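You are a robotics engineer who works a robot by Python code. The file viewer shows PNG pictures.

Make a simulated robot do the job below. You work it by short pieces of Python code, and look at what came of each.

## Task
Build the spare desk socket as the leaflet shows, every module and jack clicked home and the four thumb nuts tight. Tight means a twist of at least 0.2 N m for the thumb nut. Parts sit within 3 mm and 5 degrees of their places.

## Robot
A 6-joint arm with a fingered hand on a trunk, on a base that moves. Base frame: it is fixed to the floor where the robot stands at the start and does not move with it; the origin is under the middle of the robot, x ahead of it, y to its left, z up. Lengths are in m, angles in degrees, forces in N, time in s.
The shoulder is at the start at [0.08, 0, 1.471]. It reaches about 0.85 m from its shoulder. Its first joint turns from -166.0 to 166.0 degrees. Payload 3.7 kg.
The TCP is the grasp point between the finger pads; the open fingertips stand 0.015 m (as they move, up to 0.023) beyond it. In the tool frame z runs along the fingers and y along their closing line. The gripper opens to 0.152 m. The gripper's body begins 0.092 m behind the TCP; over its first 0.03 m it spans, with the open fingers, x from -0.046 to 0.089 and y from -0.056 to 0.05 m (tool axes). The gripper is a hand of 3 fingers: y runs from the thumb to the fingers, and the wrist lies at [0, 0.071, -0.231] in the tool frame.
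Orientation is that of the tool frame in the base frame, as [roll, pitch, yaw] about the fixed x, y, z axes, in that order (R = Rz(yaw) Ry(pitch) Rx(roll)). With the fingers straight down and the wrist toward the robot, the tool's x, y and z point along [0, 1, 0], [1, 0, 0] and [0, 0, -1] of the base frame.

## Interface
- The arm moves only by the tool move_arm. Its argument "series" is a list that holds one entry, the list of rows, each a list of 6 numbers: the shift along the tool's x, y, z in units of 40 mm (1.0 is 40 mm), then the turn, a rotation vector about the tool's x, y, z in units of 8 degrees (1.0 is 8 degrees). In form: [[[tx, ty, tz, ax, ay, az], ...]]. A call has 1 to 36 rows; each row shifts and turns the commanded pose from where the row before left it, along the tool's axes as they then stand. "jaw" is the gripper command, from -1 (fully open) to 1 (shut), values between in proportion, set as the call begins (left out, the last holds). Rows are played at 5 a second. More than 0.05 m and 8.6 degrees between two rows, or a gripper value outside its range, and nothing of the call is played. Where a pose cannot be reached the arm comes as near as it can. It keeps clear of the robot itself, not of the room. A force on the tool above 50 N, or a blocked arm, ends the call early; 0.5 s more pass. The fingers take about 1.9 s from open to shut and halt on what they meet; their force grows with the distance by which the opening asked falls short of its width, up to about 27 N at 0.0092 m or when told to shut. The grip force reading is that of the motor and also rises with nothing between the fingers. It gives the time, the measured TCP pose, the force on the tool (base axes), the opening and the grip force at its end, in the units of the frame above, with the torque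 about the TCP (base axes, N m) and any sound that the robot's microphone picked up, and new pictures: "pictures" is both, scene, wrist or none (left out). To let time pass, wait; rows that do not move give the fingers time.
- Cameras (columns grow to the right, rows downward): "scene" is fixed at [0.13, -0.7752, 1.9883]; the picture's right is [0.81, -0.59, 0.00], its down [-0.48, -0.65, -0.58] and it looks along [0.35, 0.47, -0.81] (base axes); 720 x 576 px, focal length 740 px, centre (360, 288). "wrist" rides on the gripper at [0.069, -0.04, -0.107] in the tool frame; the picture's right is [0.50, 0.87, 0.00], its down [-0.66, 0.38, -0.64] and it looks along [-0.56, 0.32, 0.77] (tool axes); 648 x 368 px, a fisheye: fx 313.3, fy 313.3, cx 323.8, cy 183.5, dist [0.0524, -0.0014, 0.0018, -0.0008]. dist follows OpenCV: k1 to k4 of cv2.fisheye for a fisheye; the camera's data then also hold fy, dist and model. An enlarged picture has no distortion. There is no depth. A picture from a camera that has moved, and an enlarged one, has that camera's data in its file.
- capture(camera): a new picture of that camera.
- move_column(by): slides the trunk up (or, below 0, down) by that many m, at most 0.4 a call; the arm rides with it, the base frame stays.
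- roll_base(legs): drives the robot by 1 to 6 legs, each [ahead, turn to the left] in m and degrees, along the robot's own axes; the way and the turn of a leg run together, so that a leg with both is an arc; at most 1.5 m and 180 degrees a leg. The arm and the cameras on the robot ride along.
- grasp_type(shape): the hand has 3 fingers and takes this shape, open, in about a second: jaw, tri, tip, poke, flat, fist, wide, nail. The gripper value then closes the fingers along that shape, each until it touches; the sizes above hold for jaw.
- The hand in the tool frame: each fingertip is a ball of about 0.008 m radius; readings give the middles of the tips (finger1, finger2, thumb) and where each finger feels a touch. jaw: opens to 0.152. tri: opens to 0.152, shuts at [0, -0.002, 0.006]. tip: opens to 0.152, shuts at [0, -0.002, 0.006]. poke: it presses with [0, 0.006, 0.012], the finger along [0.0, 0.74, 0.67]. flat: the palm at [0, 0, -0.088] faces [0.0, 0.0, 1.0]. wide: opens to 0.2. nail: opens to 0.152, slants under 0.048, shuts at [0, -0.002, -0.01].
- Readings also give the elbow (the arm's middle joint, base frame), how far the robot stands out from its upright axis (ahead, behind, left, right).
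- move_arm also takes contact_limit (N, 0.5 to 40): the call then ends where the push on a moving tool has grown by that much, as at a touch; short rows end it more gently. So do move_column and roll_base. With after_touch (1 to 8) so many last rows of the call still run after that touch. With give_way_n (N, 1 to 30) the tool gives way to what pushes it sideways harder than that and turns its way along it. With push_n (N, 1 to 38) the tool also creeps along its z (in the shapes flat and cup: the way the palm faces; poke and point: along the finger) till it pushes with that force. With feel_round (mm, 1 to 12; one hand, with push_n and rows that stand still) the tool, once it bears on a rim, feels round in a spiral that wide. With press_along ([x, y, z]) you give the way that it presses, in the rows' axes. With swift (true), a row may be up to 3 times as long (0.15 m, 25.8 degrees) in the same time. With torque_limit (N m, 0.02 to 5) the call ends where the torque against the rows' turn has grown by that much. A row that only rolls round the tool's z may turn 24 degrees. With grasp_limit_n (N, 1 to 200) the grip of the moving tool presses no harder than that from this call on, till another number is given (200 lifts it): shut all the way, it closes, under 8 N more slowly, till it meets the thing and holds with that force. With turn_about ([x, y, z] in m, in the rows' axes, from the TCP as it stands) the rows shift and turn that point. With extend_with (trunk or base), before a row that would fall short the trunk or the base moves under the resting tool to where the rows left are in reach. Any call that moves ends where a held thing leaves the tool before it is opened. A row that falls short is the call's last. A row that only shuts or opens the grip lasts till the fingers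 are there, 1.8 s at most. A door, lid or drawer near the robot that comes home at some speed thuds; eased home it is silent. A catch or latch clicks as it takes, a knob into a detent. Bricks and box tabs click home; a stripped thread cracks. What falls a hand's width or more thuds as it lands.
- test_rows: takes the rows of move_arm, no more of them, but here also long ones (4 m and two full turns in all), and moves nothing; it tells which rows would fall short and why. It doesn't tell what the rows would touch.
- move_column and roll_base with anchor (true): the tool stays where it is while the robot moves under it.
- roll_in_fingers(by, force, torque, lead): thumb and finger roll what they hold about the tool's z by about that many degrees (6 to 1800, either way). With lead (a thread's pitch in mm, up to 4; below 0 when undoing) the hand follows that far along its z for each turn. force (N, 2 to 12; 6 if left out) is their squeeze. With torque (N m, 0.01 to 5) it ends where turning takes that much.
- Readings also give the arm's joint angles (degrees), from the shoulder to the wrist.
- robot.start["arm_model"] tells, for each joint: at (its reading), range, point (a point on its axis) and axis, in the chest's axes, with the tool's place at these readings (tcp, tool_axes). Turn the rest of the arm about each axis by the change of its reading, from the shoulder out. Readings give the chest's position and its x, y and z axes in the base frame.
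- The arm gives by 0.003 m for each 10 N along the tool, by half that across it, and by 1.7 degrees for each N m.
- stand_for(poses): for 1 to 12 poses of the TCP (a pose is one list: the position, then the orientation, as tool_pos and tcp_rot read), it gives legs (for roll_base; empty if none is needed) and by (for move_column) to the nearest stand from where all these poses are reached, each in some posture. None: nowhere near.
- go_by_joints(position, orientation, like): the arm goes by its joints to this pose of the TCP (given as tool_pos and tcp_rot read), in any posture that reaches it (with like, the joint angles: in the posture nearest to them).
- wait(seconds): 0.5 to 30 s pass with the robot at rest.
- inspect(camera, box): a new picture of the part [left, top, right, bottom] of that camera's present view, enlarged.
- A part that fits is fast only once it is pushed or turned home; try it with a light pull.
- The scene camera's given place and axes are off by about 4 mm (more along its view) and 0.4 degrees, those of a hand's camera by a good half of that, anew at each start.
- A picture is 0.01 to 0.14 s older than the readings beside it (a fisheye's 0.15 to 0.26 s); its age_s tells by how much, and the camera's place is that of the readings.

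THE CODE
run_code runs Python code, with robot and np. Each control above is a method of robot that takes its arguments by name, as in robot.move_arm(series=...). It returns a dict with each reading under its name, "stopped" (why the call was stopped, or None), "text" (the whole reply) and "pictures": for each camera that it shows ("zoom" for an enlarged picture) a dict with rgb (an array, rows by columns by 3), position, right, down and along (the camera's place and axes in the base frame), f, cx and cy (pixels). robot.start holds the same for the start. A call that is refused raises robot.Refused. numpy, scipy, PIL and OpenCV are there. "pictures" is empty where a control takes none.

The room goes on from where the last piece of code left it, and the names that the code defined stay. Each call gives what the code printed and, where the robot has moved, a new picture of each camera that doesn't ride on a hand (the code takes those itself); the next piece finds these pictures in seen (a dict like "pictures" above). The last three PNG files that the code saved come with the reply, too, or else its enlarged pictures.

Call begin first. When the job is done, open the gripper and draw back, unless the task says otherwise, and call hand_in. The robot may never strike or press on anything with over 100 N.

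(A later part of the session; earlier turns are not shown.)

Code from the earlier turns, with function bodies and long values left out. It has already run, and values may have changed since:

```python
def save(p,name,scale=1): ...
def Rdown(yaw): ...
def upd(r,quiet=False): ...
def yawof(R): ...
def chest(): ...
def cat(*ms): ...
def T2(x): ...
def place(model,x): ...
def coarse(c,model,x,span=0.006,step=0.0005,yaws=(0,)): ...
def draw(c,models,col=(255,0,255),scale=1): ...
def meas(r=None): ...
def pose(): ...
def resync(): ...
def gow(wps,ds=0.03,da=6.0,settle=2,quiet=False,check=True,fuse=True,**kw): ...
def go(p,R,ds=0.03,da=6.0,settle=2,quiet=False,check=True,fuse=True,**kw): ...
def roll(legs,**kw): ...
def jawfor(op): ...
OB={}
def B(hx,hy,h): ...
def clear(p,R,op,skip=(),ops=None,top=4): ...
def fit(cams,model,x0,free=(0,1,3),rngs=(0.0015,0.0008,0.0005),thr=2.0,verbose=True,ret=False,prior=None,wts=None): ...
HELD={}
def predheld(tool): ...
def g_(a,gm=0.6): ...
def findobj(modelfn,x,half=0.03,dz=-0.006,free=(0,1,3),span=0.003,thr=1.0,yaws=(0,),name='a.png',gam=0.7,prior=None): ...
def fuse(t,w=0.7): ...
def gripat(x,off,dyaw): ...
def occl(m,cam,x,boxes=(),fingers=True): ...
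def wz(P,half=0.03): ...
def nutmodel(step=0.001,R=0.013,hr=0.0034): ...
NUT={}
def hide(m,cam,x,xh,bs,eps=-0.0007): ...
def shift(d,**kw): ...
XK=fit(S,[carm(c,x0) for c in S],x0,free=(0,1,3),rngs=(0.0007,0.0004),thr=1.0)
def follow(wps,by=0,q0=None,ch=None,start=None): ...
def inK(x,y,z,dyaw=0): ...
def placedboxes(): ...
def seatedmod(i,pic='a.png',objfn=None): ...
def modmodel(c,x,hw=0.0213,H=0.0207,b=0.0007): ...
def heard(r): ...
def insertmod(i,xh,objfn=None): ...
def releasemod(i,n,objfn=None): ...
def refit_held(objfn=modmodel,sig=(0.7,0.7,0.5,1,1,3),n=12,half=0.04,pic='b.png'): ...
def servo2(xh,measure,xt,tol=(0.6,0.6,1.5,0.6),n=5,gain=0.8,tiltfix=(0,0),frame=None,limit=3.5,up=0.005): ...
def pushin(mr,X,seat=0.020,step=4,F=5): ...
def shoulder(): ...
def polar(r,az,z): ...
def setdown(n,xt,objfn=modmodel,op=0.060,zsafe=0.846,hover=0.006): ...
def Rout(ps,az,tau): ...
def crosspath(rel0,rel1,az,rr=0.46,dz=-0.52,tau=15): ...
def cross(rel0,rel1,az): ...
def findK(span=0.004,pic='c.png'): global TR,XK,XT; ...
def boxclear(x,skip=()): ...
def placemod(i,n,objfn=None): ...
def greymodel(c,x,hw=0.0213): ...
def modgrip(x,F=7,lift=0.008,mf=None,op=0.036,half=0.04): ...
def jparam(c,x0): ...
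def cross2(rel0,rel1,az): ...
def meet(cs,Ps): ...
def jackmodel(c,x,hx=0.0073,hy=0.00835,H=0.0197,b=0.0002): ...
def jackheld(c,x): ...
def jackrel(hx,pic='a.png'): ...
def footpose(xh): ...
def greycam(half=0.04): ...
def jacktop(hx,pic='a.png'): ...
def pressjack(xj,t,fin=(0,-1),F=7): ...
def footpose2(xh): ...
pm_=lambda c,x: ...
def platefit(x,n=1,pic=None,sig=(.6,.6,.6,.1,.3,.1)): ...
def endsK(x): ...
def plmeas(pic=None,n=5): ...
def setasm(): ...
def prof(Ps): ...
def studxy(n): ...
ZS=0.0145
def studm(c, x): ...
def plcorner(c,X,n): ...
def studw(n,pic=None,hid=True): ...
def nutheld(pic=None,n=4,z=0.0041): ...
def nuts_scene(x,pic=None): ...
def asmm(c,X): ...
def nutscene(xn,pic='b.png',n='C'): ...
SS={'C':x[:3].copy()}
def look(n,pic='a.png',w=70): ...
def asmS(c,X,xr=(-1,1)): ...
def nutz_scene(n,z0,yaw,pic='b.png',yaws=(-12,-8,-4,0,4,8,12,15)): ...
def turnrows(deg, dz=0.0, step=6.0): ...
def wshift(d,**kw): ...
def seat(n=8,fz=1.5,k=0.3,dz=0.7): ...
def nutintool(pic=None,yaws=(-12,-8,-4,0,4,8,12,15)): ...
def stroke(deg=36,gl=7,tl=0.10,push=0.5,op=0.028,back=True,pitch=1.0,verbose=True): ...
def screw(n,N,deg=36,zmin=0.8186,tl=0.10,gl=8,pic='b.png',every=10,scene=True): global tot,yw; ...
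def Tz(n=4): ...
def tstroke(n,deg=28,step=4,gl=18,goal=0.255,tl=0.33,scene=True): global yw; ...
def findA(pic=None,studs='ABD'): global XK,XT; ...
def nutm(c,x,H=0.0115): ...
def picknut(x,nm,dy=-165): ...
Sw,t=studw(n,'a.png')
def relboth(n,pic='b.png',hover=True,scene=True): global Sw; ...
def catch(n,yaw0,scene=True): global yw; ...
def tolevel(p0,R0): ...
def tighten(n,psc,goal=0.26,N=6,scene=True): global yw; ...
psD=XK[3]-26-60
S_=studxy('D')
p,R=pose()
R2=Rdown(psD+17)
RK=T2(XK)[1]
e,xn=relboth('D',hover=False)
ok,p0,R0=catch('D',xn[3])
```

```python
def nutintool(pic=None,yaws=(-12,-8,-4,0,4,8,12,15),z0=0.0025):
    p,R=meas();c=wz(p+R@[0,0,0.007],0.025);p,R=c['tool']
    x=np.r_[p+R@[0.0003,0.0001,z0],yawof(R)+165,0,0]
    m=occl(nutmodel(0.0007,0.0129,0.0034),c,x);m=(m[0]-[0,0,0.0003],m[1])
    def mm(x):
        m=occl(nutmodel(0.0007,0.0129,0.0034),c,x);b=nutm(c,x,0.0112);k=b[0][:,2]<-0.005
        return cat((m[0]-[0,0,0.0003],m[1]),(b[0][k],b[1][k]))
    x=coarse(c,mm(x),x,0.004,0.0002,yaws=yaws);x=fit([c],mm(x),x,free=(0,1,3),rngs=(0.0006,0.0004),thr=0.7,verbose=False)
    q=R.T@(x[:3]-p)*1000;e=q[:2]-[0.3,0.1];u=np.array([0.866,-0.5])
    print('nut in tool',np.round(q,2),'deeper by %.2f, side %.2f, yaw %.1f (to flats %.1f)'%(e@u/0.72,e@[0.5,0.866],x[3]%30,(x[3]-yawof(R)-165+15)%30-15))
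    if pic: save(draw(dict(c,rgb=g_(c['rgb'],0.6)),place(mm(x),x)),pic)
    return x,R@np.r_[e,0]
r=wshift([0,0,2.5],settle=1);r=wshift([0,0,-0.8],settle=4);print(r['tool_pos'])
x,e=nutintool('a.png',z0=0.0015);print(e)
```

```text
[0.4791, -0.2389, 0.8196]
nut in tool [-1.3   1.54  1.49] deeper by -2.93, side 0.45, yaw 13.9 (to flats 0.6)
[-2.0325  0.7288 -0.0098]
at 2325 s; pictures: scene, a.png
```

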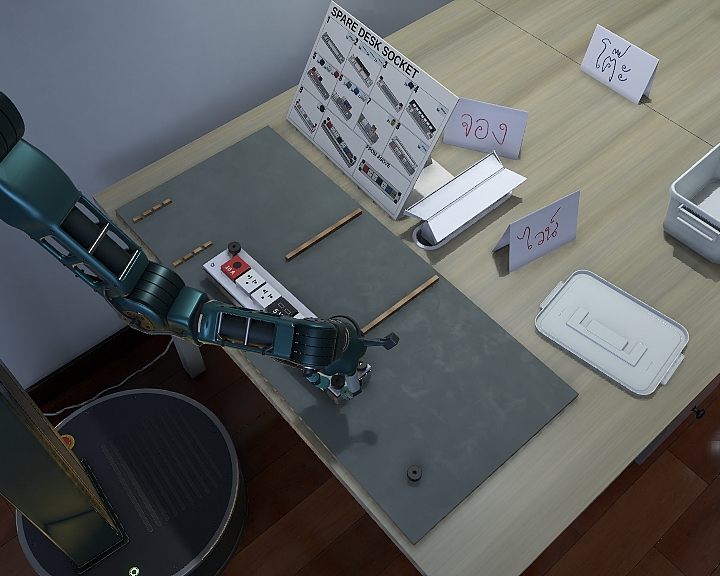

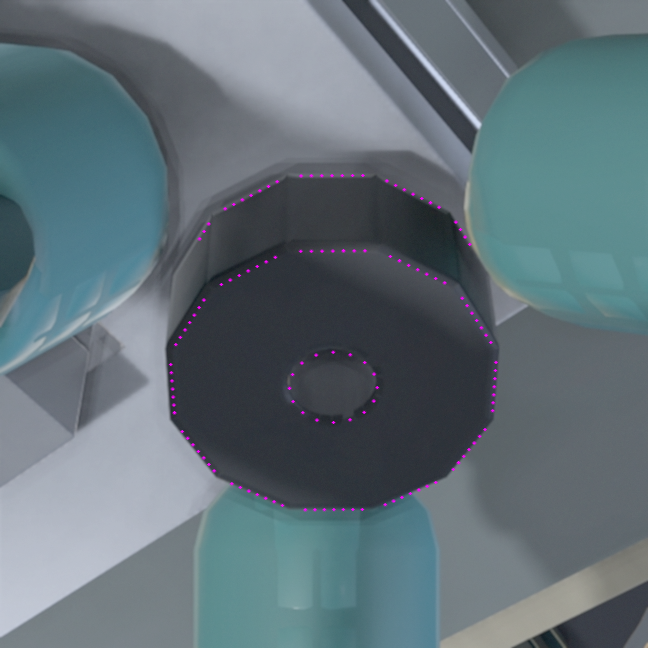

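```python
r=wshift([-0.8,0.1,0.7],settle=2)
zm=pose()[0][2]-0.0018
res=screw('D',40,zmin=zm)
```

```text
2329  432 F0=[ 0.8 -0.5 -0. ] F=[ 1.3 -3.3 -0. ] Tz=0.04 op=0.0222 gf=7.9 z=0.8209  
2335  468 F0=[ 0.1 -0.4 -0.1] F=[ 1.2 -2.2  0.3] Tz=0.02 op=0.0219 gf=8.4 z=0.8208  
2341  504 F0=[ 0.  -1.   0.2] F=[-0.6 -0.6  0.8] Tz=0.01 op=0.0202 gf=5.7 z=0.8207  
2347  540 F0=[0.5 0.7 0.2] F=[2.9 0.4 0.1] Tz=0.03 op=0.0206 gf=7.9 z=0.8206  
2353  576 F0=[0.2 0.4 0.1] F=[2.3 1.1 0.2] Tz=0.09 op=0.0183 gf=8.0 z=0.8205  
2360  612 F0=[ 0.7 -0.8  0.2] F=[ 0.9 -3.4 -0.1] Tz=0.02 op=0.0201 gf=8.3 z=0.8204  
2366  648 F0=[0.3 0.  0. ] F=[0.4 0.1 0.6] Tz=0.02 op=0.0208 gf=8.4 z=0.8203  
2372  684 F0=[-0.1  0.2  0. ] F=[ 1.6 -0.7  0.2] Tz=0.02 op=0.0196 gf=8.0 z=0.8202  
2378  720 F0=[0.5 0.5 0.1] F=[ 0.7 -0.3 -0. ] Tz=-0.02 op=0.0220 gf=8.6 z=0.8201  
2384  756 F0=[ 0.2 -0.2  0.2] F=[ 1.2 -2.1  0.8] Tz=0.00 op=0.0201 gf=8.3 z=0.8200  
scene: nut top over stud top 7.96, side offset 0.49, yaw 26.3
2391  792 F0=[ 0.5 -0.8  0.1] F=[ 1.8 -1.4 -0.1] Tz=0.03 op=0.0184 gf=7.8 z=0.8199  
2397  828 F0=[ 0.1 -0.3  0.2] F=[ 0.4 -0.3  0.6] Tz=0.01 op=0.0206 gf=7.8 z=0.8198  
2402  864 F0=[0.2 0.2 0.3] F=[ 2.  -1.4 -0.2] Tz=0.01 op=0.0196 gf=7.5 z=0.8197  
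2408  900 F0=[0.8 0.4 0.1] F=[ 2.  -1.2  0.1] Tz=0.03 op=0.0203 gf=8.2 z=0.8196  
2415  936 F0=[ 0.4 -0.7  0.1] F=[ 0.9 -2.7 -0.2] Tz=0.04 op=0.0205 gf=8.1 z=0.8195  
2421  972 F0=[ 0.2 -0.3  0.3] F=[-0.3 -0.1  0. ] Tz=0.06 op=0.0213 gf=5.4 z=0.8194  
2427 1008 F0=[ 0.2 -0.1  0.2] F=[ 1.  -0.7  0.2] Tz=0.02 op=0.0206 gf=8.3 z=0.8193  
2434 1044 F0=[0.6 0.  0.3] F=[ 2.2 -1.9  0.6] Tz=0.04 op=0.0186 gf=7.8 z=0.8192  
2440 1080 F0=[ 1.1 -0.7  0.1] F=[ 1.7 -1.7 -0. ] Tz=0.00 op=0.0212 gf=8.1 z=0.8191  
2446 1116 F0=[ 0.3 -0.5  0. ] F=[ 0.5 -0.5  0.2] Tz=0.04 op=0.0209 gf=6.0 z=0.8191  
scene: nut top over stud top 6.78, side offset 0.77, yaw 12.6
2453 1152 F0=[ 0.2 -0.4  0.1] F=[ 0.6 -0.   0.1] Tz=-0.01 op=0.0207 gf=6.3 z=0.8191  
2459 1188 F0=[ 0.1  0.  -0.1] F=[ 2.4 -1.5  0.2] Tz=0.03 op=0.0216 gf=8.6 z=0.8191  
2465 1224 F0=[ 0.4 -0.2  0.1] F=[ 2.2 -2.1  0. ] Tz=0.04 op=0.0214 gf=7.6 z=0.8191  
2472 1260 F0=[ 0.1 -1.1  0.3] F=[-0.1 -3.1 -0.3] Tz=0.03 op=0.0223 gf=8.4 z=0.8191  
2478 1296 F0=[ 0.1 -0.4  0.2] F=[ 0.8  1.3 -0.2] Tz=0.03 op=0.0217 gf=8.5 z=0.8191  
2485 1332 F0=[-0.1 -0.1  0.2] F=[1.7 2.4 0.4] Tz=0.03 op=0.0209 gf=8.3 z=0.8191  
2491 1368 F0=[ 0.3 -0.2  0.4] F=[ 0.4 -1.6  0.1] Tz=0.05 op=0.0202 gf=5.3 z=0.8191  
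2498 1404 F0=[ 0.5 -0.1 -0.1] F=[-0.3 -0.5 -0.3] Tz=0.03 op=0.0208 gf=8.4 z=0.8191  
2504 1440 F0=[-0.8 -0.3  0.2] F=[-2.3 -1.6 -0. ] Tz=0.03 op=0.0205 gf=8.2 z=0.8191  
2511 1476 F0=[-0.6  0.3  0.4] F=[-0.3  0.3 -0.1] Tz=0.03 op=0.0218 gf=5.5 z=0.8191  
scene: nut top over stud top 5.89, side offset 0.89, yaw 28.5
2518 1512 F0=[-0.1  0.2  0.2] F=[ 0.1 -3.2  0.2] Tz=0.12 op=0.0219 gf=8.4 z=0.8191  
2524 1530 F0=[-0.2 -0.5  0.1] F=[-1.4  0.7  0.4] Tz=-0.01 op=0.0202 gf=7.9 z=0.8191  stopped in row 4: the torque grew by the amount asked; the commanded pose is now the measured one
at 2524 s; pictures: scene, b.png
```

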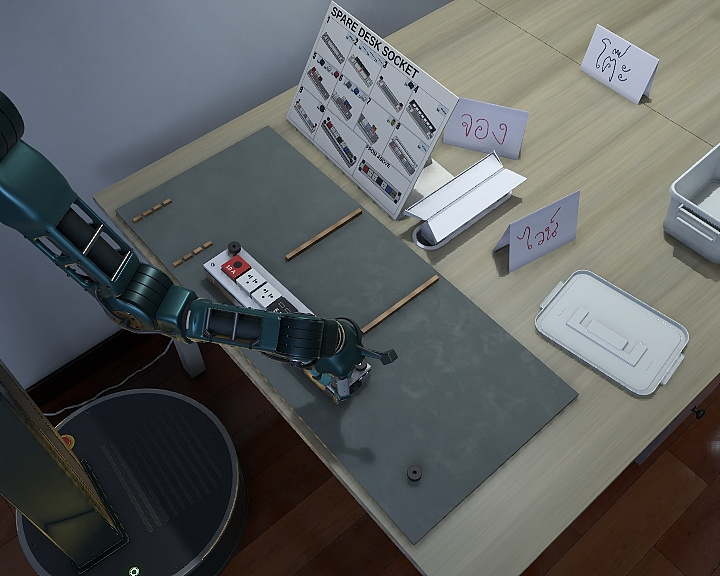

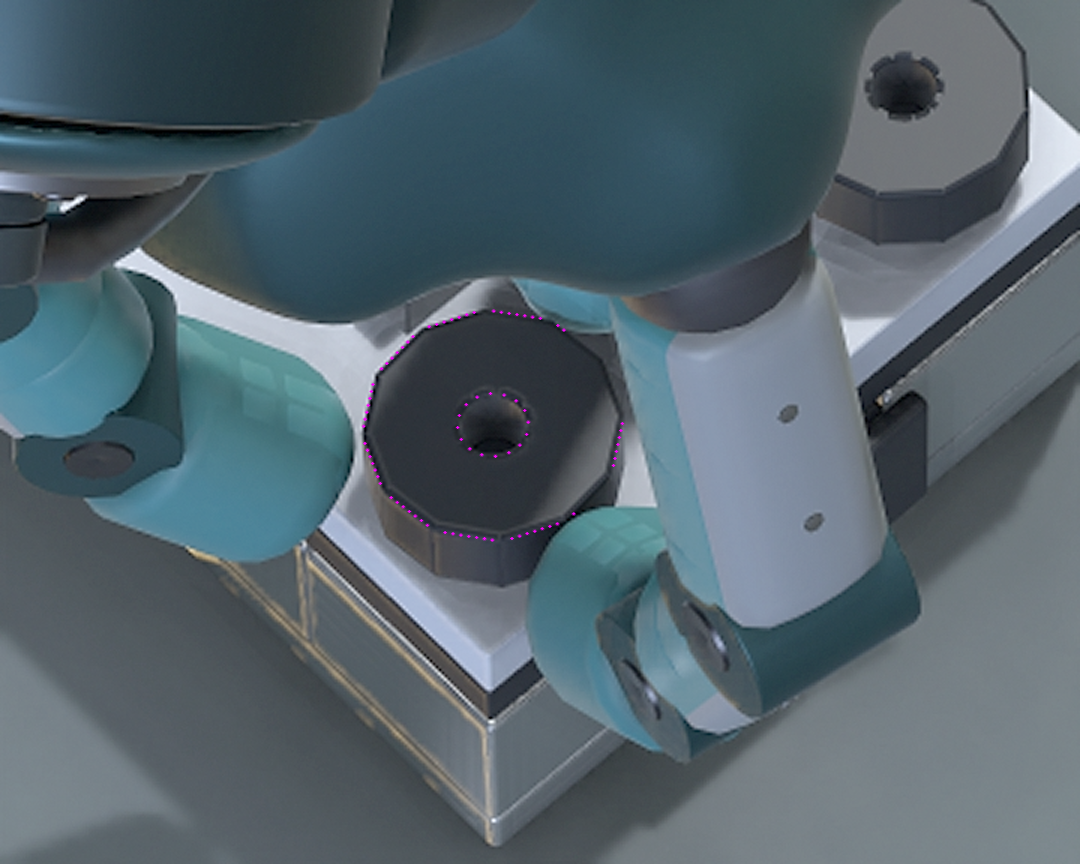

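```python
Tm=tighten('D',psD,N=4)
```

```text
nut in tool [ 1.17 -1.52  2.5 ] deeper by 2.17, side -0.97, yaw 15.3 (to flats -9.4)
stroke 0 start 0 phase -11
closed [-0.8, -0.23, 0.47] 18.8 0.0205
  yaw -172.6 T=[0.007 0.013 0.1  ] F=[-2.4  0.2  0.2] op=0.0208 gf=27.0  
  yaw -176.6 T=[0.003 0.027 0.143] F=[-2.1 -1.6  0. ] op=0.0207 gf=27.0  
  yaw 179.5 T=[-0.033  0.033  0.163] F=[-2.6 -1.5  0.2] op=0.0209 gf=26.5  
  yaw 175.3 T=[-0.027  0.027  0.143] F=[-2.5 -1.3 -1.8] op=0.0202 gf=27.1  
back [-0.46, 0.29, 0.18] None
scene: nut top over stud top 6.57, side offset 0.44, yaw 3.9
nut in tool [ 1.52 -2.15  2.5 ] deeper by 3.03, side -1.34, yaw 4.1 (to flats 8.0)
nut in tool [ 1.51 -2.15  2.5 ] deeper by 3.02, side -1.34, yaw 4.0 (to flats 7.9)
stroke 1 start 15 phase -7
closed [0.08, 0.84, 0.21] 27.0 0.0218
  yaw -157.7 T=[-0.023 -0.003  0.16 ] F=[ 1.9  1.4 -0.1] op=0.0219 gf=27.1  
  yaw -161.5 T=[-0.01 -0.01  0.19] F=[ 1.4  2.3 -0.3] op=0.0220 gf=26.7  
  yaw -165.8 T=[-0.02  -0.007  0.18 ] F=[0.5 1.7 0.1] op=0.0225 gf=26.7  
  yaw -169.7 T=[0.007 0.013 0.19 ] F=[ 0.8  2.7 -0.1] op=0.0227 gf=27.0  
  yaw -173.6 T=[ 0.    -0.003  0.19 ] F=[ 0.1  1.8 -0.5] op=0.0227 gf=27.2  
  yaw -177.4 T=[ 0.02  -0.01   0.187] F=[ 0.1  2.8 -1.8] op=0.0229 gf=26.5  
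  yaw 178.8 T=[-0.007 -0.013  0.2  ] F=[-1.   1.4 -2.7] op=0.0227 gf=26.7  
back [-0.49, 0.19, 0.12] None
scene: nut top over stud top 6.14, side offset 0.45, yaw 10.9
nut in tool [ 0.26 -1.54  2.5 ] deeper by 1.09, side -1.44, yaw 10.6 (to flats -0.3)
nut in tool [ 0.26 -1.53  2.5 ] deeper by 1.09, side -1.43, yaw 10.6 (to flats -0.3)
stroke 2 start 15 phase -0
closed [-0.59, -1.03, 0.13] 26.8 0.0223
  yaw -157.8 T=[-0.027 -0.01   0.07 ] F=[-2.7 -2.3  0. ] op=0.0224 gf=26.5  
  yaw -161.6 T=[ 0.    -0.01   0.193] F=[-2.  -1.9 -0.2] op=0.0226 gf=27.6  
  yaw -165.7 T=[-0.04  -0.03   0.233] F=[-2.4 -2.8 -0.1] op=0.0227 gf=27.2  
  yaw -169.7 T=[-0.02  -0.013  0.257] F=[-1.9 -1.9  0.2] op=0.0226 gf=27.0  
  yaw -173.7 T=[-0.053 -0.01   0.25 ] F=[-2.1 -1.9  0.1] op=0.0228 gf=27.5  
  yaw -177.3 T=[-0.03   0.     0.233] F=[-1.1 -2.  -0.2] op=0.0226 gf=26.8  
  yaw 178.4 T=[-0.047  0.013  0.26 ] F=[-1.5  0.3 -0.3] op=0.0228 gf=27.1  
back [0.13, -0.18, -0.3] None
scene: nut top over stud top 6.69, side offset 0.36, yaw 22.4
nut in tool [ 1.91 -1.83  2.51] deeper by 3.27, side -0.87, yaw 21.9 (to flats 11.0)
nut in tool [ 1.91 -1.83  2.51] deeper by 3.27, side -0.86, yaw 21.9 (to flats 11.1)
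stroke 3 start 7 phase -11
closed [0.31, 0.06, -0.01] 19.1 0.0232
  yaw -166.0 T=[-0.017 -0.01   0.083] F=[ 2.1 -2.3  0.2] op=0.0232 gf=26.7  
  yaw -169.7 T=[-0.013 -0.007  0.137] F=[-1.4 -2.4  0.7] op=0.0229 gf=26.9  
  yaw -174.0 T=[-0.01  -0.053  0.09 ] F=[-3.2 -1.5  0.5] op=0.0233 gf=26.9  
  yaw -177.6 T=[-0.003 -0.057  0.22 ] F=[-3.7 -0.8  0.2] op=0.0228 gf=26.5  
  yaw 178.3 T=[ 0.023 -0.04   0.273] F=[-3.5  1.   1. ] op=0.0232 gf=26.9  
  again 0.271
back [-0.04, -0.04, -0.2] None
scene: nut top over stud top 6.92, side offset 0.20, yaw 20.6
nut in tool [ 1.86 -2.67  2.51] deeper by 3.79, side -1.62, yaw 19.9 (to flats -13.1)
at 2631 s; pictures: scene, b.png, a.png
```

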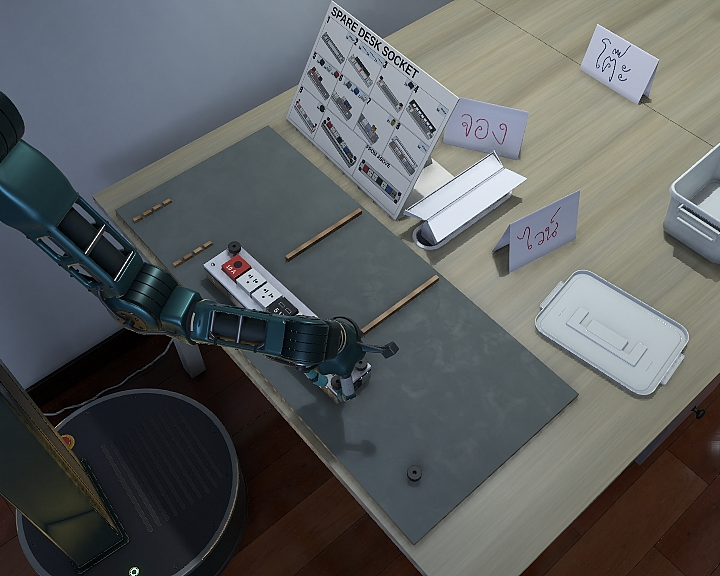

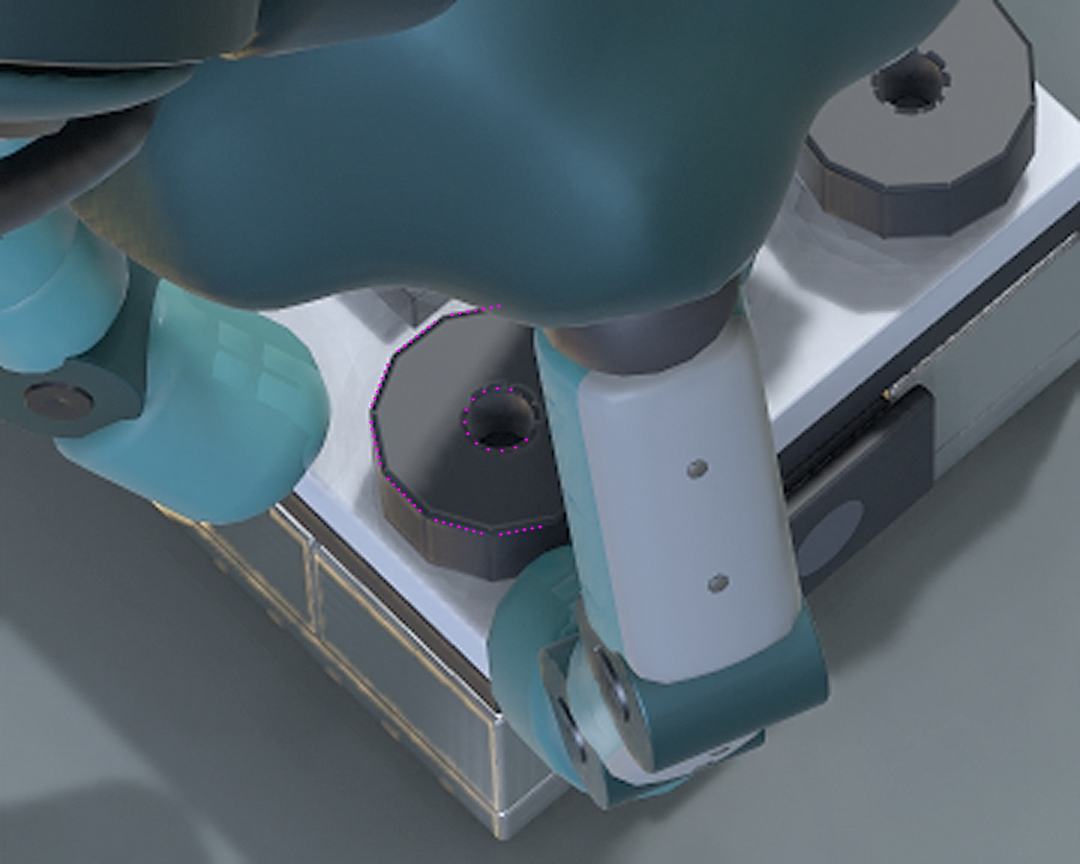

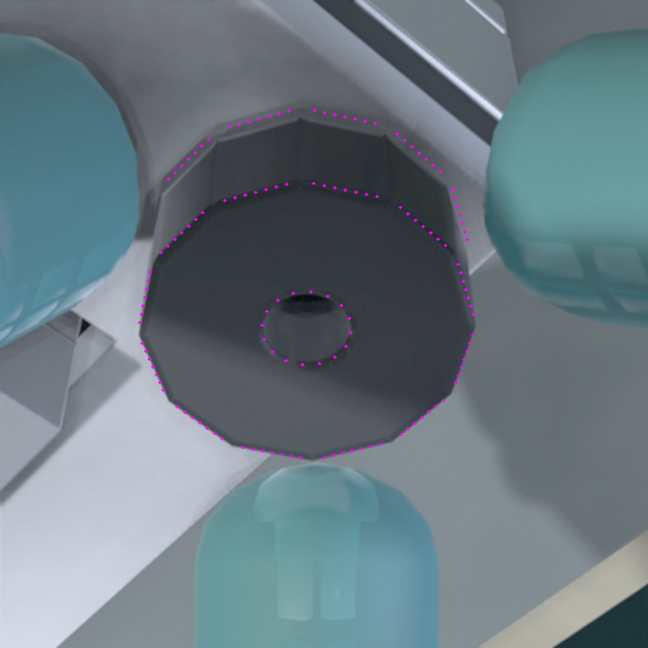

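```python
p,R=pose();r=go(p+[0,0,0.05],R,ds=0.006,settle=1,contact_limit=3)
OB['nutD']=(inK(0.1855,-0.0285,0.0215)[:4],B(0.013,0.013,0.0135))
x=NUT['nut3'].copy();g,Rg=gripat(x,(0,0,0.004),135);ps=yawof(Rg)-360
mid=polar(0.56,-57,0.885);by=1.17-shoulder()[2]
print(ps,follow([(mid,ps)]),follow([(mid,ps),(g+[0,0,0.04],ps),(g,ps)],by,start=(mid,ps)))
r=go(mid,Rg,ds=0.02,da=6,settle=1,jaw=jawfor(0.045),grasp_limit_n=6)
r=upd(robot.move_column(by=by,anchor=True));resync();print(shoulder(),r['elbow'])
r=go(g+[0,0,0.04],Rg,ds=0.012,settle=3,contact_limit=4)
x,t=findobj(nutm,x,half=0.025,dz=-0.004,span=0.004,yaws=(-10,-5,0,5,10,15));fuse(t)
xn=picknut(x,'nut3',dy=135)
```

```text
t=2633.3 p=[ 0.4769 -0.2395  0.8713] yaw=-162.10 tilt=[ 0.25 -0.13] F=[-0.2  0.   0.3] T=[ 0.    0.03 -0.01] op=0.0335 gf=0.0  
   dp [-1.9 -1.7  2.6] dr [-0.19 -0.06 -0.1 ]
-203.4056265863535 [(0.0, [61, 38, 63, 25, -70, 140])] [(0.0, [61, 49, 81, 24, -96, 152]), (0.1, [61, 58, 45, 24, -72, 141]), (0.0, [61, 58, 38, 26, -64, 138])]
t=2635.6 p=[ 0.4595 -0.3799  0.8859] yaw=156.40 tilt=[-0.26 -0.1 ] F=[-0.1  0.6  0.6] T=[0.04 0.04 0.  ] op=0.0459 gf=0.1  
   dp [0.1 1.8 0.9] dr [-0.1   0.26 -0.19]
t=2638.7 p=[ 0.4587 -0.3811  0.887 ] yaw=156.50 tilt=[-0.3 -0.2] F=[0.5 0.  0.1] T=[0.   0.01 0.01] op=0.0459 gf=0.0  
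[0.1546 0.0882 1.1732] [0.2872, -0.1562, 0.9736]
t=2643.4 p=[ 0.498  -0.4374  0.8128] yaw=156.50 tilt=[-0.06  0.35] F=[-0.1 -0.4  0.1] T=[-0.01 -0.01 -0.03] op=0.0459 gf=0.1  mean force: [0.0, 0.15, 0.19]
   dp [ 1.8  2.2 -3.4] dr [ 0.35  0.06 -0.09]
fit [ 0.4943 -0.4395  0.7722 21.4251  0.      0.    ] n [97] med 0.04 mm inl 0.88
TCP in object frame [ 4.18  0.01 40.89] yaw diff 135.10
clear [(120.9, 'asm', 'f2'), (120.9, 'nutD', 'f2'), (131.3, 'nutC', 'f2')]
fit [ 0.494  -0.4398  0.7722 21.921   0.      0.    ] n [89] med 0.07 mm inl 0.99
TCP in object frame [-0.72  1.35 23.94] yaw diff 134.61
t=2646.6 p=[ 0.4922 -0.4388  0.7784] yaw=157.00 tilt=[ 0.07 -0.35] F=[-0.4 -0.9 -0.7] T=[ 0.   -0.05 -0.04] op=0.0300 gf=0.0  mean force: [0.1, -0.03, -0.17]
   dp [-1.  -0.5  0. ] dr [-0.35 -0.07  0.08]
fit [ 0.4945 -0.4399  0.7722 22.1327  0.      0.    ] n [83] med 0.11 mm inl 0.94
TCP in object frame [-1.59  1.61  5.89] yaw diff 134.89
grip err [-1.4   0.01 -0.31]
t=2647.6 p=[ 0.493  -0.4386  0.7801] yaw=157.00 tilt=[-0.41  0.06] F=[ 0.8  0.  -0.8] T=[ 0.02 -0.02 -0.01] op=0.0300 gf=0.1  mean force: [-0.14, -0.53, -0.17]
   dp [-0.7 -0.2  1.7] dr [ 0.06  0.41 -0.13]
fit [ 0.494  -0.4391  0.7722 22.4987  0.      0.    ] n [100] med 0.13 mm inl 0.82
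TCP in object frame [-0.33  0.54  7.76] yaw diff 134.51
grip err [-0.14 -1.07  1.56]
t=2648.6 p=[ 0.4931 -0.4368  0.7772] yaw=157.50 tilt=[-0.04 -0.09] F=[ 0.1 -1.1  1.2] T=[ 0.02 -0.02  0.01] op=0.0300 gf=0.1  mean force: [-0.16, 0.01, -0.3]
   dp [-0.1  0.9 -1.2] dr [-0.09  0.04  0.  ]
fit [ 0.4944 -0.4389  0.7722 21.689   0.      0.    ] n [99] med 0.12 mm inl 0.88
TCP in object frame [-0.17  2.32  5.58] yaw diff 135.82
grip err [ 0.02  0.72 -0.62]
mat [0.4942, -0.4373, 0.7757] [-0.51, 0.21, 1.25]
fit [ 0.4945 -0.4385  0.7722 21.2259  0.      0.    ] n [101] med 0.09 mm inl 0.92
TCP in object frame [0.36 1.3  3.49] yaw diff 136.28
t=2655.4 p=[ 0.4941 -0.4371  0.7759] yaw=157.50 tilt=[-0.08 -0.18] F=[-0.1  0.4  0.3] T=[ 0.02 -0.01 -0.02] op=0.0219 gf=4.0  mean force: [0.04, 0.25, 0.51] | touch: [[0.0121, 0.0075, 0.0068], [-0.0092, 0.0075, 0.0065], [0.0017, -0.0126, 0.0058]]
   dp [ 0.7 -0.3 -0.6] dr [-0.07  0.09 -0.  ]
fit [ 0.4939 -0.4365  0.7722 15.9583  0.      0.    ] n [88] med 0.13 mm inl 0.84
TCP in object frame [ 0.22 -0.54  3.7 ] yaw diff 141.55
t=2657.5 p=[ 0.4945 -0.4376  0.7975] yaw=157.50 tilt=[-0.08 -0.18] F=[-0.7  0.8  0.2] T=[-0.03  0.04  0.01] op=0.0219 gf=4.0  mean force: [-0.2, -0.07, -0.17] | touch: [[0.0118, 0.0064, 0.0053], [-0.0087, 0.0074, 0.0056], [0.0018, -0.012, 0.0061]]
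   dp [ 1.1 -0.8  1. ] dr [-0.07  0.09 -0.  ]
fit [ 0.4943 -0.4375  0.7942 15.5945  1.5078 -0.1237] n [89] med 0.08 mm inl 0.91
nut in tool [0.04 0.23 3.54] axis [ 1.44 -0.91]
nut in tool [0.65 0.08 2.5 ] deeper by 0.43, side 0.16, yaw 16.2 (to flats -6.3)
at 2658 s; pictures: scene, a.png, c.png
```

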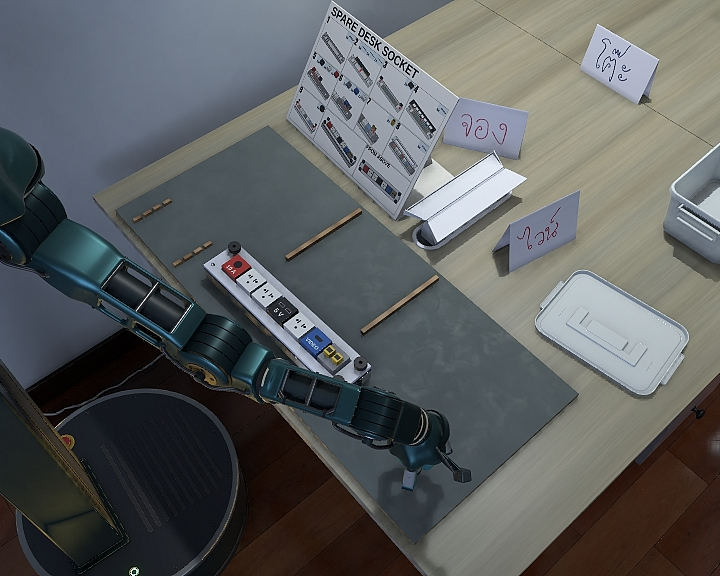

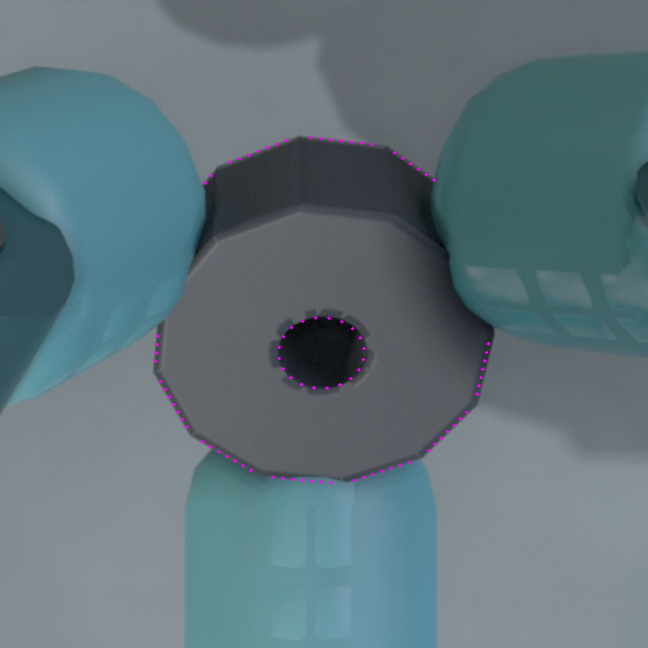

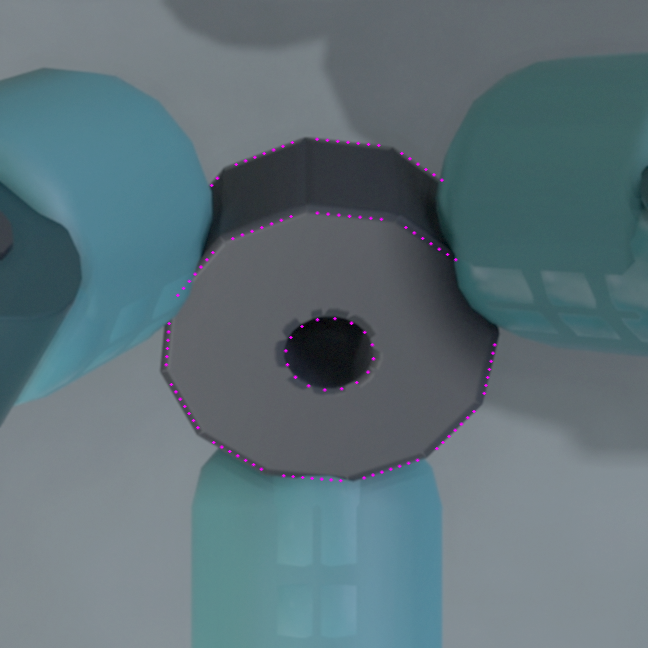

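```python
p,R=pose();ps=yawof(R)-360
mid=polar(0.55,-57,0.885)
r=gow([(np.r_[p[:2],0.86],R),(mid,R)],ds=0.015,settle=1,quiet=True,jaw=1.0,grasp_limit_n=6)
r=upd(robot.move_column(by=1.37-shoulder()[2],anchor=True));resync();print(shoulder())
P2=polar(0.47,-5,0.885)
print(follow([(P2,-100)]))
r=go(P2,Rdown(-100),ds=0.015,da=5,settle=1)
findA('b.png',studs='B')
n='B';psB=XK[3]+206-60-120;Rs=Rdown(psB);S0=studxy(n);pf=np.r_[(S0-Rs@HELD['p'])[:2],0.8188];ph=pf+[0,0,0.031]
OB['nutA']=(inK(-0.1855,0.0275,0.0215)[:4],B(0.013,0.013,0.0135))
print(psB,[(d,clear(pf,Rdown(psB+d),0.033,skip=('asm',))[:2]) for d in (-18,0,16)])
c,A=chest()
for back in (0.10,0.12,0.14):
  for sz_ in (1.39,1.41,1.43):
    ch=(np.r_[c[0]-back,c[1],sz_],A)
    print(back,sz_,[o[0] for o in follow([(np.r_[ph[:2],0.865],-80),(ph,psB),(ph,psB+17),(pf,psB+17),(pf,psB+19),(pf,psB-19)],ch=ch,start=(P2-[back,0,0],-100))])
```

```text
t=2664.0 p=[ 0.4541 -0.3729  0.8845] yaw=157.40 tilt=[0.35 0.07] F=[ 0.1 -0.2  0.2] T=[ 0.01  0.   -0.01] op=0.0210 gf=6.0  touch: [[0.0118, 0.0064, 0.006], [-0.0098, 0.0077, 0.0058], [0.0021, -0.0125, 0.0066]]
[0.1545 0.0878 1.3665]
[(789.0, [49, 71, 14, -164, -115, 162])]
t=2670.9 p=[0.6203 0.0466 0.8856] yaw=-99.80 tilt=[-0.21 -0.06] F=[-0.1  0.8  0. ] T=[-0.02  0.01  0.  ] op=0.0219 gf=5.7  touch: [[0.0121, 0.0069, 0.0061], [-0.0091, 0.0076, 0.0056], [0.0026, -0.0119, 0.0062]]
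   dp [-2.4 -0.3  0.6] dr [-0.06  0.21  0.2 ]
fit [  0.4855  -0.0507   0.8023 -83.1316   0.       0.    ] n [835, 727] med 0.07 mm inl 0.85
plate ends moved [[0.06, 0.93], [0.05, 0.06]]
B stud shift [ 0.25 -0.63  0.  ]
-57.131576851743915 [(-18, [(2.1, 'mods', 'f1'), (7.0, 'nutA', 'f1')]), (0, [(5.1, 'nutA', 'f1'), (10.2, 'mods', 'f1')]), (16, [(5.6, 'nutA', 'f1'), (7.0, 'mods', 'f2')])]
0.1 1.39 [0.0, 12.0, 50.6, 32.4, 17.3, 8.1]
0.1 1.41 [0.1, 0.0, 27.1, 8.6, 0.1, 0.0]
0.1 1.43 [0.0, 0.0, 3.1, 0.0, 0.1, 0.0]
0.12 1.39 [0.0, 1.1, 35.8, 17.2, 0.7, 0.0]
0.12 1.41 [0.1, 0.0, 11.7, 0.0, 0.0, 0.0]
0.12 1.43 [0.0, 0.0, 0.0, 0.1, 0.0, 0.0]
0.14 1.39 [0.0, 0.0, 18.0, 0.0, 0.0, 0.0]
0.14 1.41 [0.1, 0.0, 0.0, 0.0, 0.0, 0.0]
0.14 1.43 [0.0, 0.0, 0.0, 4.8, 8.1, 0.1]
at 2671 s; pictures: scene, b.png
```

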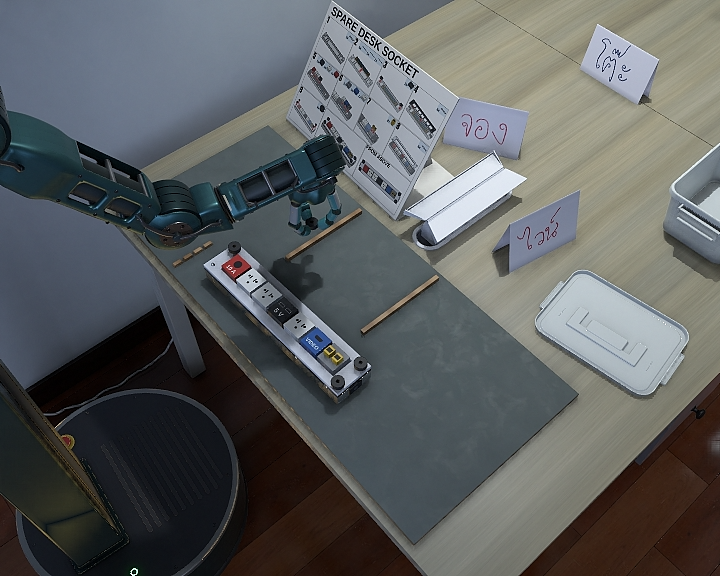

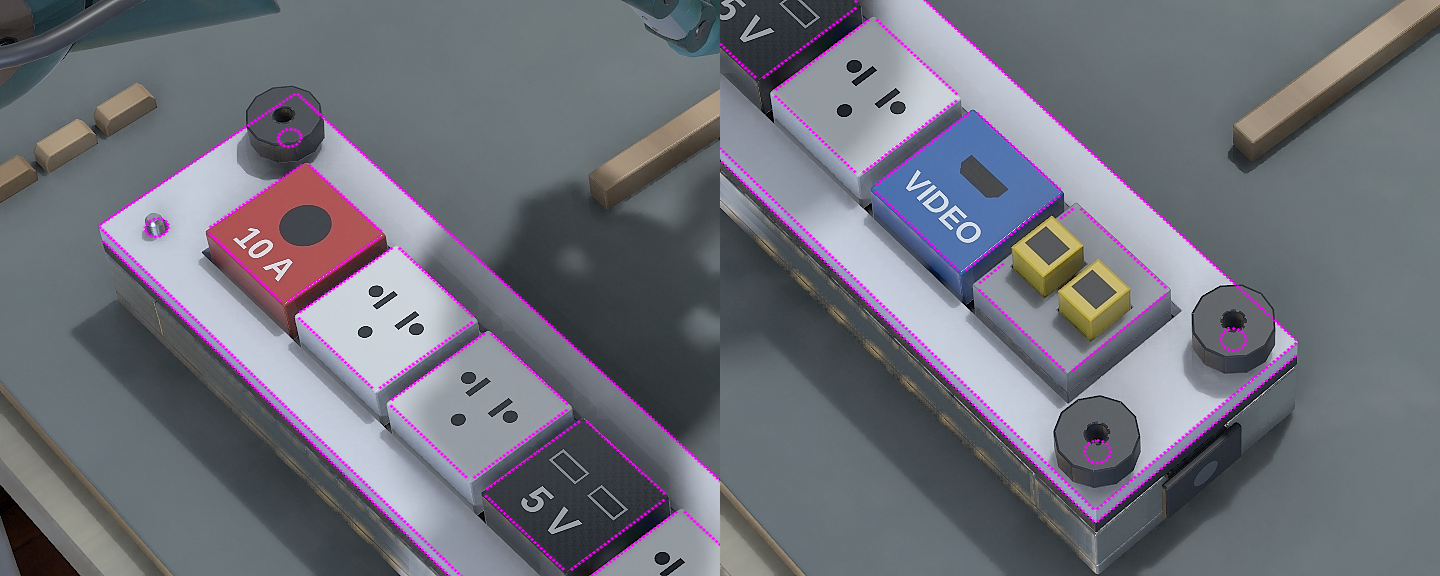

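```python
r=roll([[-0.13,0]])
print(shoulder(),meas()[0])
p,R=pose();r=go(polar(0.43,3,0.88),Rdown(-85),ds=0.012,da=5,settle=1)
r=upd(robot.move_column(by=1.417-shoulder()[2],anchor=True));resync();print(shoulder())
print([o[0] for o in follow([(np.r_[ph[:2],0.865],-75),(ph,psB),(ph,psB+17),(pf,psB+17),(pf,psB+19),(pf,psB-19)])])
r=go(np.r_[ph[:2],0.865],Rdown(-70),ds=0.012,da=5,settle=1,quiet=True)
r=go(ph+[0,0,0.002],Rdown(psB+10),ds=0.003,da=4,settle=3,contact_limit=3)
c=wz(studxy('B'),0.05);save(draw(dict(c,rgb=g_(c['rgb'],0.8)),[studxy('B'),studxy('B')-[0,0,0.007]]),'c.png')
```

```text
t=2672.9 p=[0.4917 0.0461 0.8858] yaw=-99.80 tilt=[-0.21 -0.06] F=[-1.7  0.7  0.5] T=[0.   0.04 0.  ] op=0.0218 gf=6.1  touch: [[0.0118, 0.0068, 0.006], [-0.0088, 0.007, 0.0053], [0.0021, -0.0126, 0.0064]]
[-0.0559, 0.0893, 0.2] [-0.055, 0.0888, 1.3667] [0.65, 0.268, 0.304, 0.304]
[0.025  0.0886 1.3666] [0.4917 0.0461 0.8858]
t=2675.0 p=[0.4551 0.1108 0.8794] yaw=-85.40 tilt=[ 0.03 -0.4 ] F=[-0.6 -0.4  0.1] T=[ 0.01 -0.01  0.  ] op=0.0218 gf=6.2  touch: [[0.0121, 0.0072, 0.0062], [-0.0093, 0.0072, 0.0054], [0.0021, -0.0126, 0.0067]]
   dp [ 0.7 -0.3 -0.6] dr [-0.4  -0.03 -0.4 ]
t=2676.5 p=[0.4551 0.1108 0.8792] yaw=-85.40 tilt=[ 0.03 -0.4 ] F=[0.2 0.1 0.1] T=[ 0.02 -0.01 -0.02] op=0.0218 gf=6.1  touch: [[0.012, 0.0071, 0.0055], [-0.0088, 0.0072, 0.0062], [0.0023, -0.0118, 0.0058]]
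[0.026  0.0881 1.414 ]
[0.0, 0.0, 0.0, 0.1, 0.0, 0.0]
t=2680.3 p=[0.4349 0.1291 0.853 ] yaw=-47.20 tilt=[-0.14  0.15] F=[ 0.4 -0.7  0.5] T=[ 0.01  0.02 -0.01] op=0.0214 gf=6.5  mean force: [-0.05, 0.11, 0.1] | touch: [[0.0119, 0.0077, 0.0058], [-0.0085, 0.0068, 0.0062], [0.0018, -0.012, 0.0056]]
   dp [-0.5 -1.2  1.2] dr [ 0.15  0.14 -0.07]
at 2680 s; pictures: scene, c.png
```

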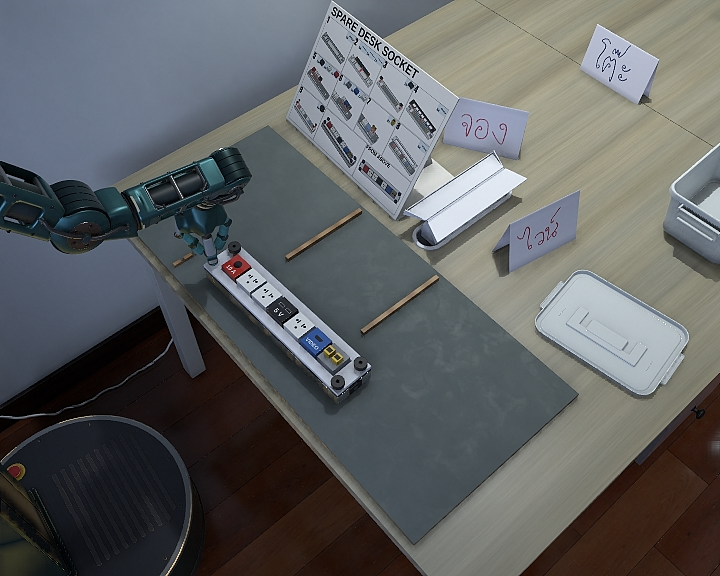

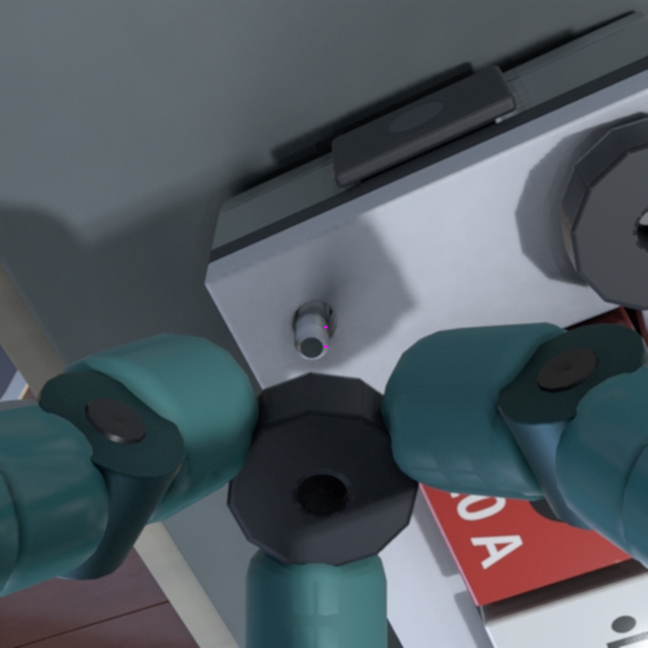

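```python
e,xn=relboth('B')
```

```text
fit [  0.4344   0.1288   0.8492 169.4523   1.672   -0.1457] n [80] med 0.05 mm inl 0.97
nut in tool [0.05 0.19 3.37] axis [ 1.41 -1.1 ]
wrist: plate shift [-1.54 -1.51  0.  ] stud shift [-0.59 -2.52  0.  ]
wrist nut-stud [ 1.8   1.22 40.44] per mm higher [-0.57  0.25]
scene [ 4.78  2.35 40.44] height fix -1.52 -> [ 2.66  0.83 38.91] [ 3.64  2.91 38.91]
at 2680 s; pictures: a.png, b.png
```

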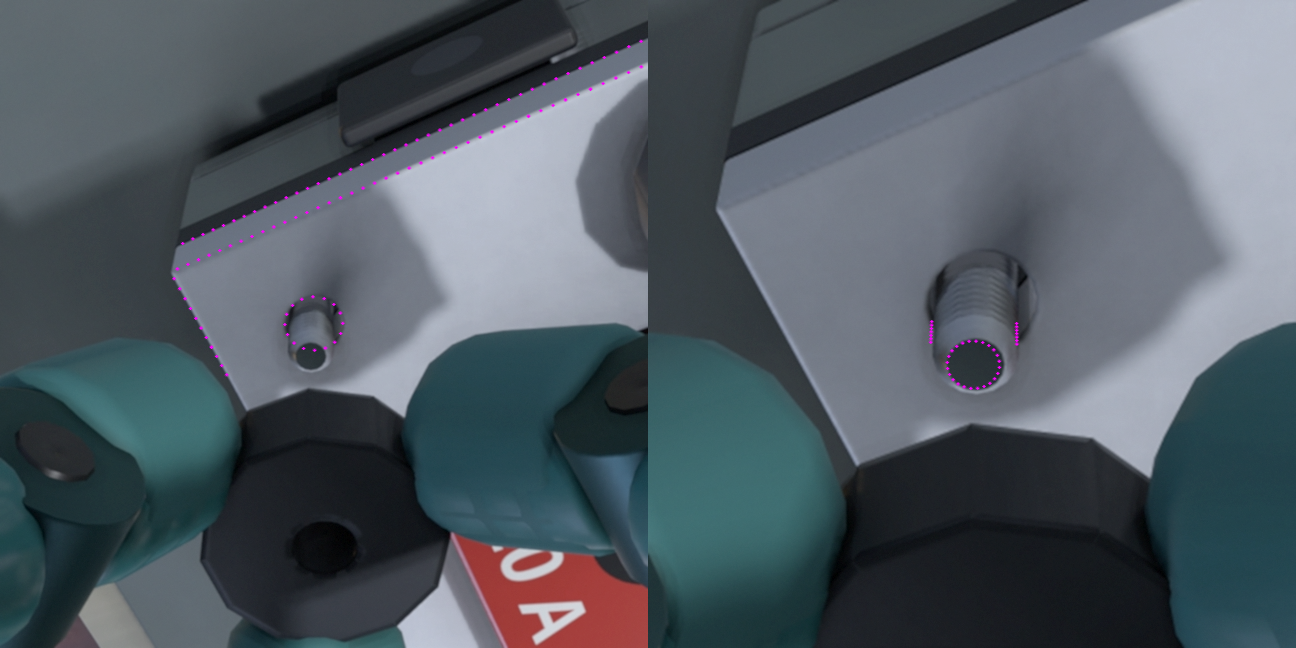

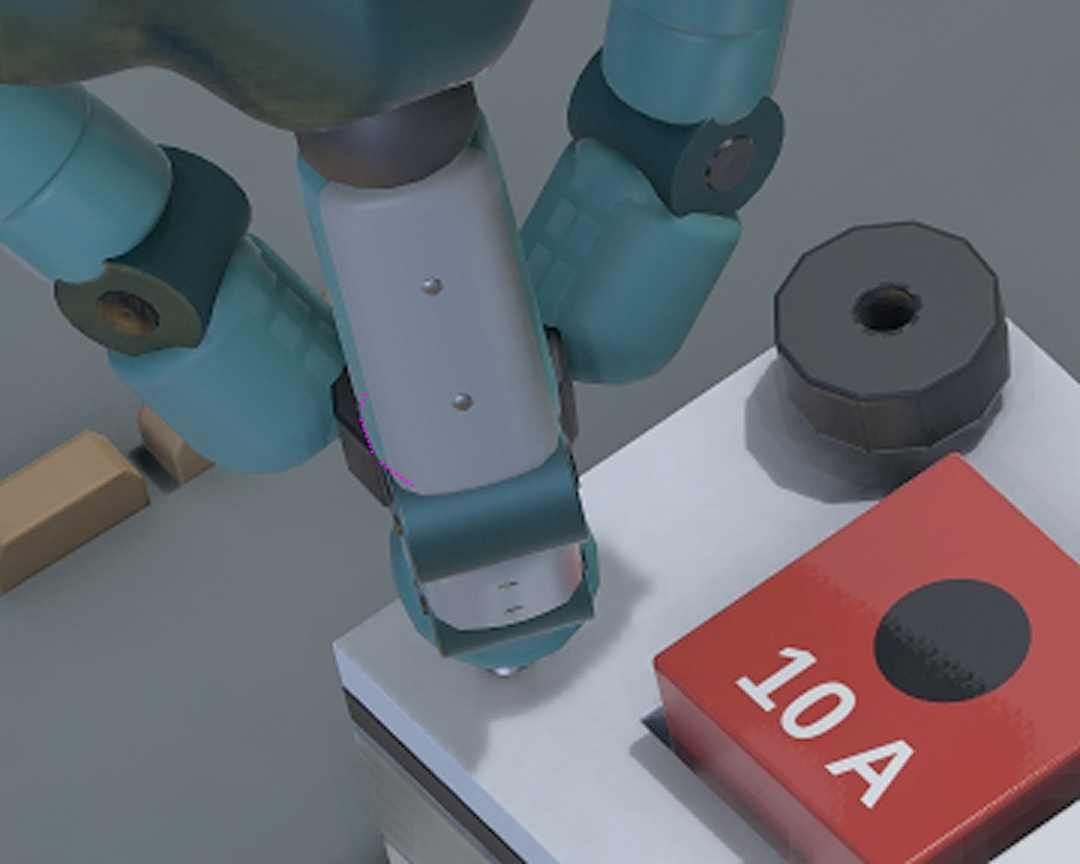

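```python
def relw(n,off,fix=1.7,pic='a.png'):
    RK=T2(XK)[1];S=studxy(n);S[2]=XK[2]+ZS;c=wz(S-[0,0,0.003],0.045)
    X=inK(0,-0.0005,0.008);X0=X.copy();X[:3]+=RK@[-0.0015,-0.0015,0];m=plcorner(c,X,n)
    xn=predheld(c['tool']);m=hide(m,c,X,xn,[((-.016,-.016,-.014),(.016,.016,0))],eps=0)
    X=coarse(c,m,X,0.002,0.0002);X=fit([c],m,X,free=(0,1),rngs=(0.0008,0.0005),thr=1.0,verbose=False)
    Sx=S+X[:3]-X0[:3]+RK@np.r_[off,0]/1000
    p,R=c['tool'];cw=R@np.array([0.069,-0.04,0]);uw=RK.T@cw/np.linalg.norm(cw)*0.62
    e=RK.T@(xn[:3]-Sx)*1000+fix*np.r_[uw[:2],1]
    e2=RK.T@(xn[:3]-Sw)*1000+fix*np.r_[uw[:2],1]
    print('plate shift',np.round(RK.T@(X[:3]-X0[:3])*1000,2),'nut-stud',np.round(e,2),'by arm readings',np.round(e2,2))
    if pic: save(draw(dict(c,rgb=g_(c['rgb'],0.8)),place(m,X)),pic)
    return 0.7*e+0.3*e2
p,R=pose();R2=Rdown(psB+16);RK=T2(XK)[1]
r=go(p+R@HELD['p']-R2@HELD['p']+RK@[-0.8e-3,-1.65e-3,0.001],R2,ds=0.003,da=3,settle=0,fuse=False,quiet=True,contact_limit=3)
r=shift([0,0,-4],ds=0.001,settle=3,contact_limit=3)
e,xn=relboth('B',scene=False);e=relw('B',(0.95,-1.0))
r=shift([-e[0]*0.9,-e[1]*0.9,-(e[2]-19)],ds=0.0015,settle=3,contact_limit=3,quiet=False)
xn=nutheld();e=relw('B',(0.95,-1.0),pic='c.png')
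```

```text
fit [  0.4324   0.1296   0.8462 175.1055   1.5331  -0.2279] n [81] med 0.05 mm inl 0.95
nut in tool [0.15 0.15 3.23] axis [ 1.49 -0.88]
wrist: plate shift [-1.05 -2.16  0.  ] stud shift [-0.03 -3.06  0.  ]
wrist nut-stud [ 0.18 -0.09 37.38] per mm higher [-0.59  0.19]
plate shift [-1.1  -2.17  0.  ] nut-stud [-0.71  0.35 39.08] by arm readings [-0.83  0.23 39.08]
t=2687.2 p=[0.4341 0.1299 0.8298] yaw=-41.10 tilt=[-0.02  0.28] F=[-0.3  0.6 -0.9] T=[0.   0.01 0.  ] op=0.0214 gf=5.5  mean force: [-0.12, 0.12, -0.27] | touch: [[0.012, 0.0072, 0.0061], [-0.0094, 0.0069, 0.0056], [0.0019, -0.0128, 0.0064]]
   dp [1.  0.4 0.4] dr [0.28 0.02 0.03]
fit [  0.434    0.1288   0.8261 176.4624   1.4399   0.068 ] n [82] med 0.07 mm inl 0.94
nut in tool [0.09 0.05 3.2 ] axis [ 1.21 -1.16]
plate shift [-0.74 -3.61  0.  ] nut-stud [-0.09  3.25 19.03] by arm readings [ 0.15  1.7  19.03]
at 2687 s; pictures: scene, a.png, c.png
```

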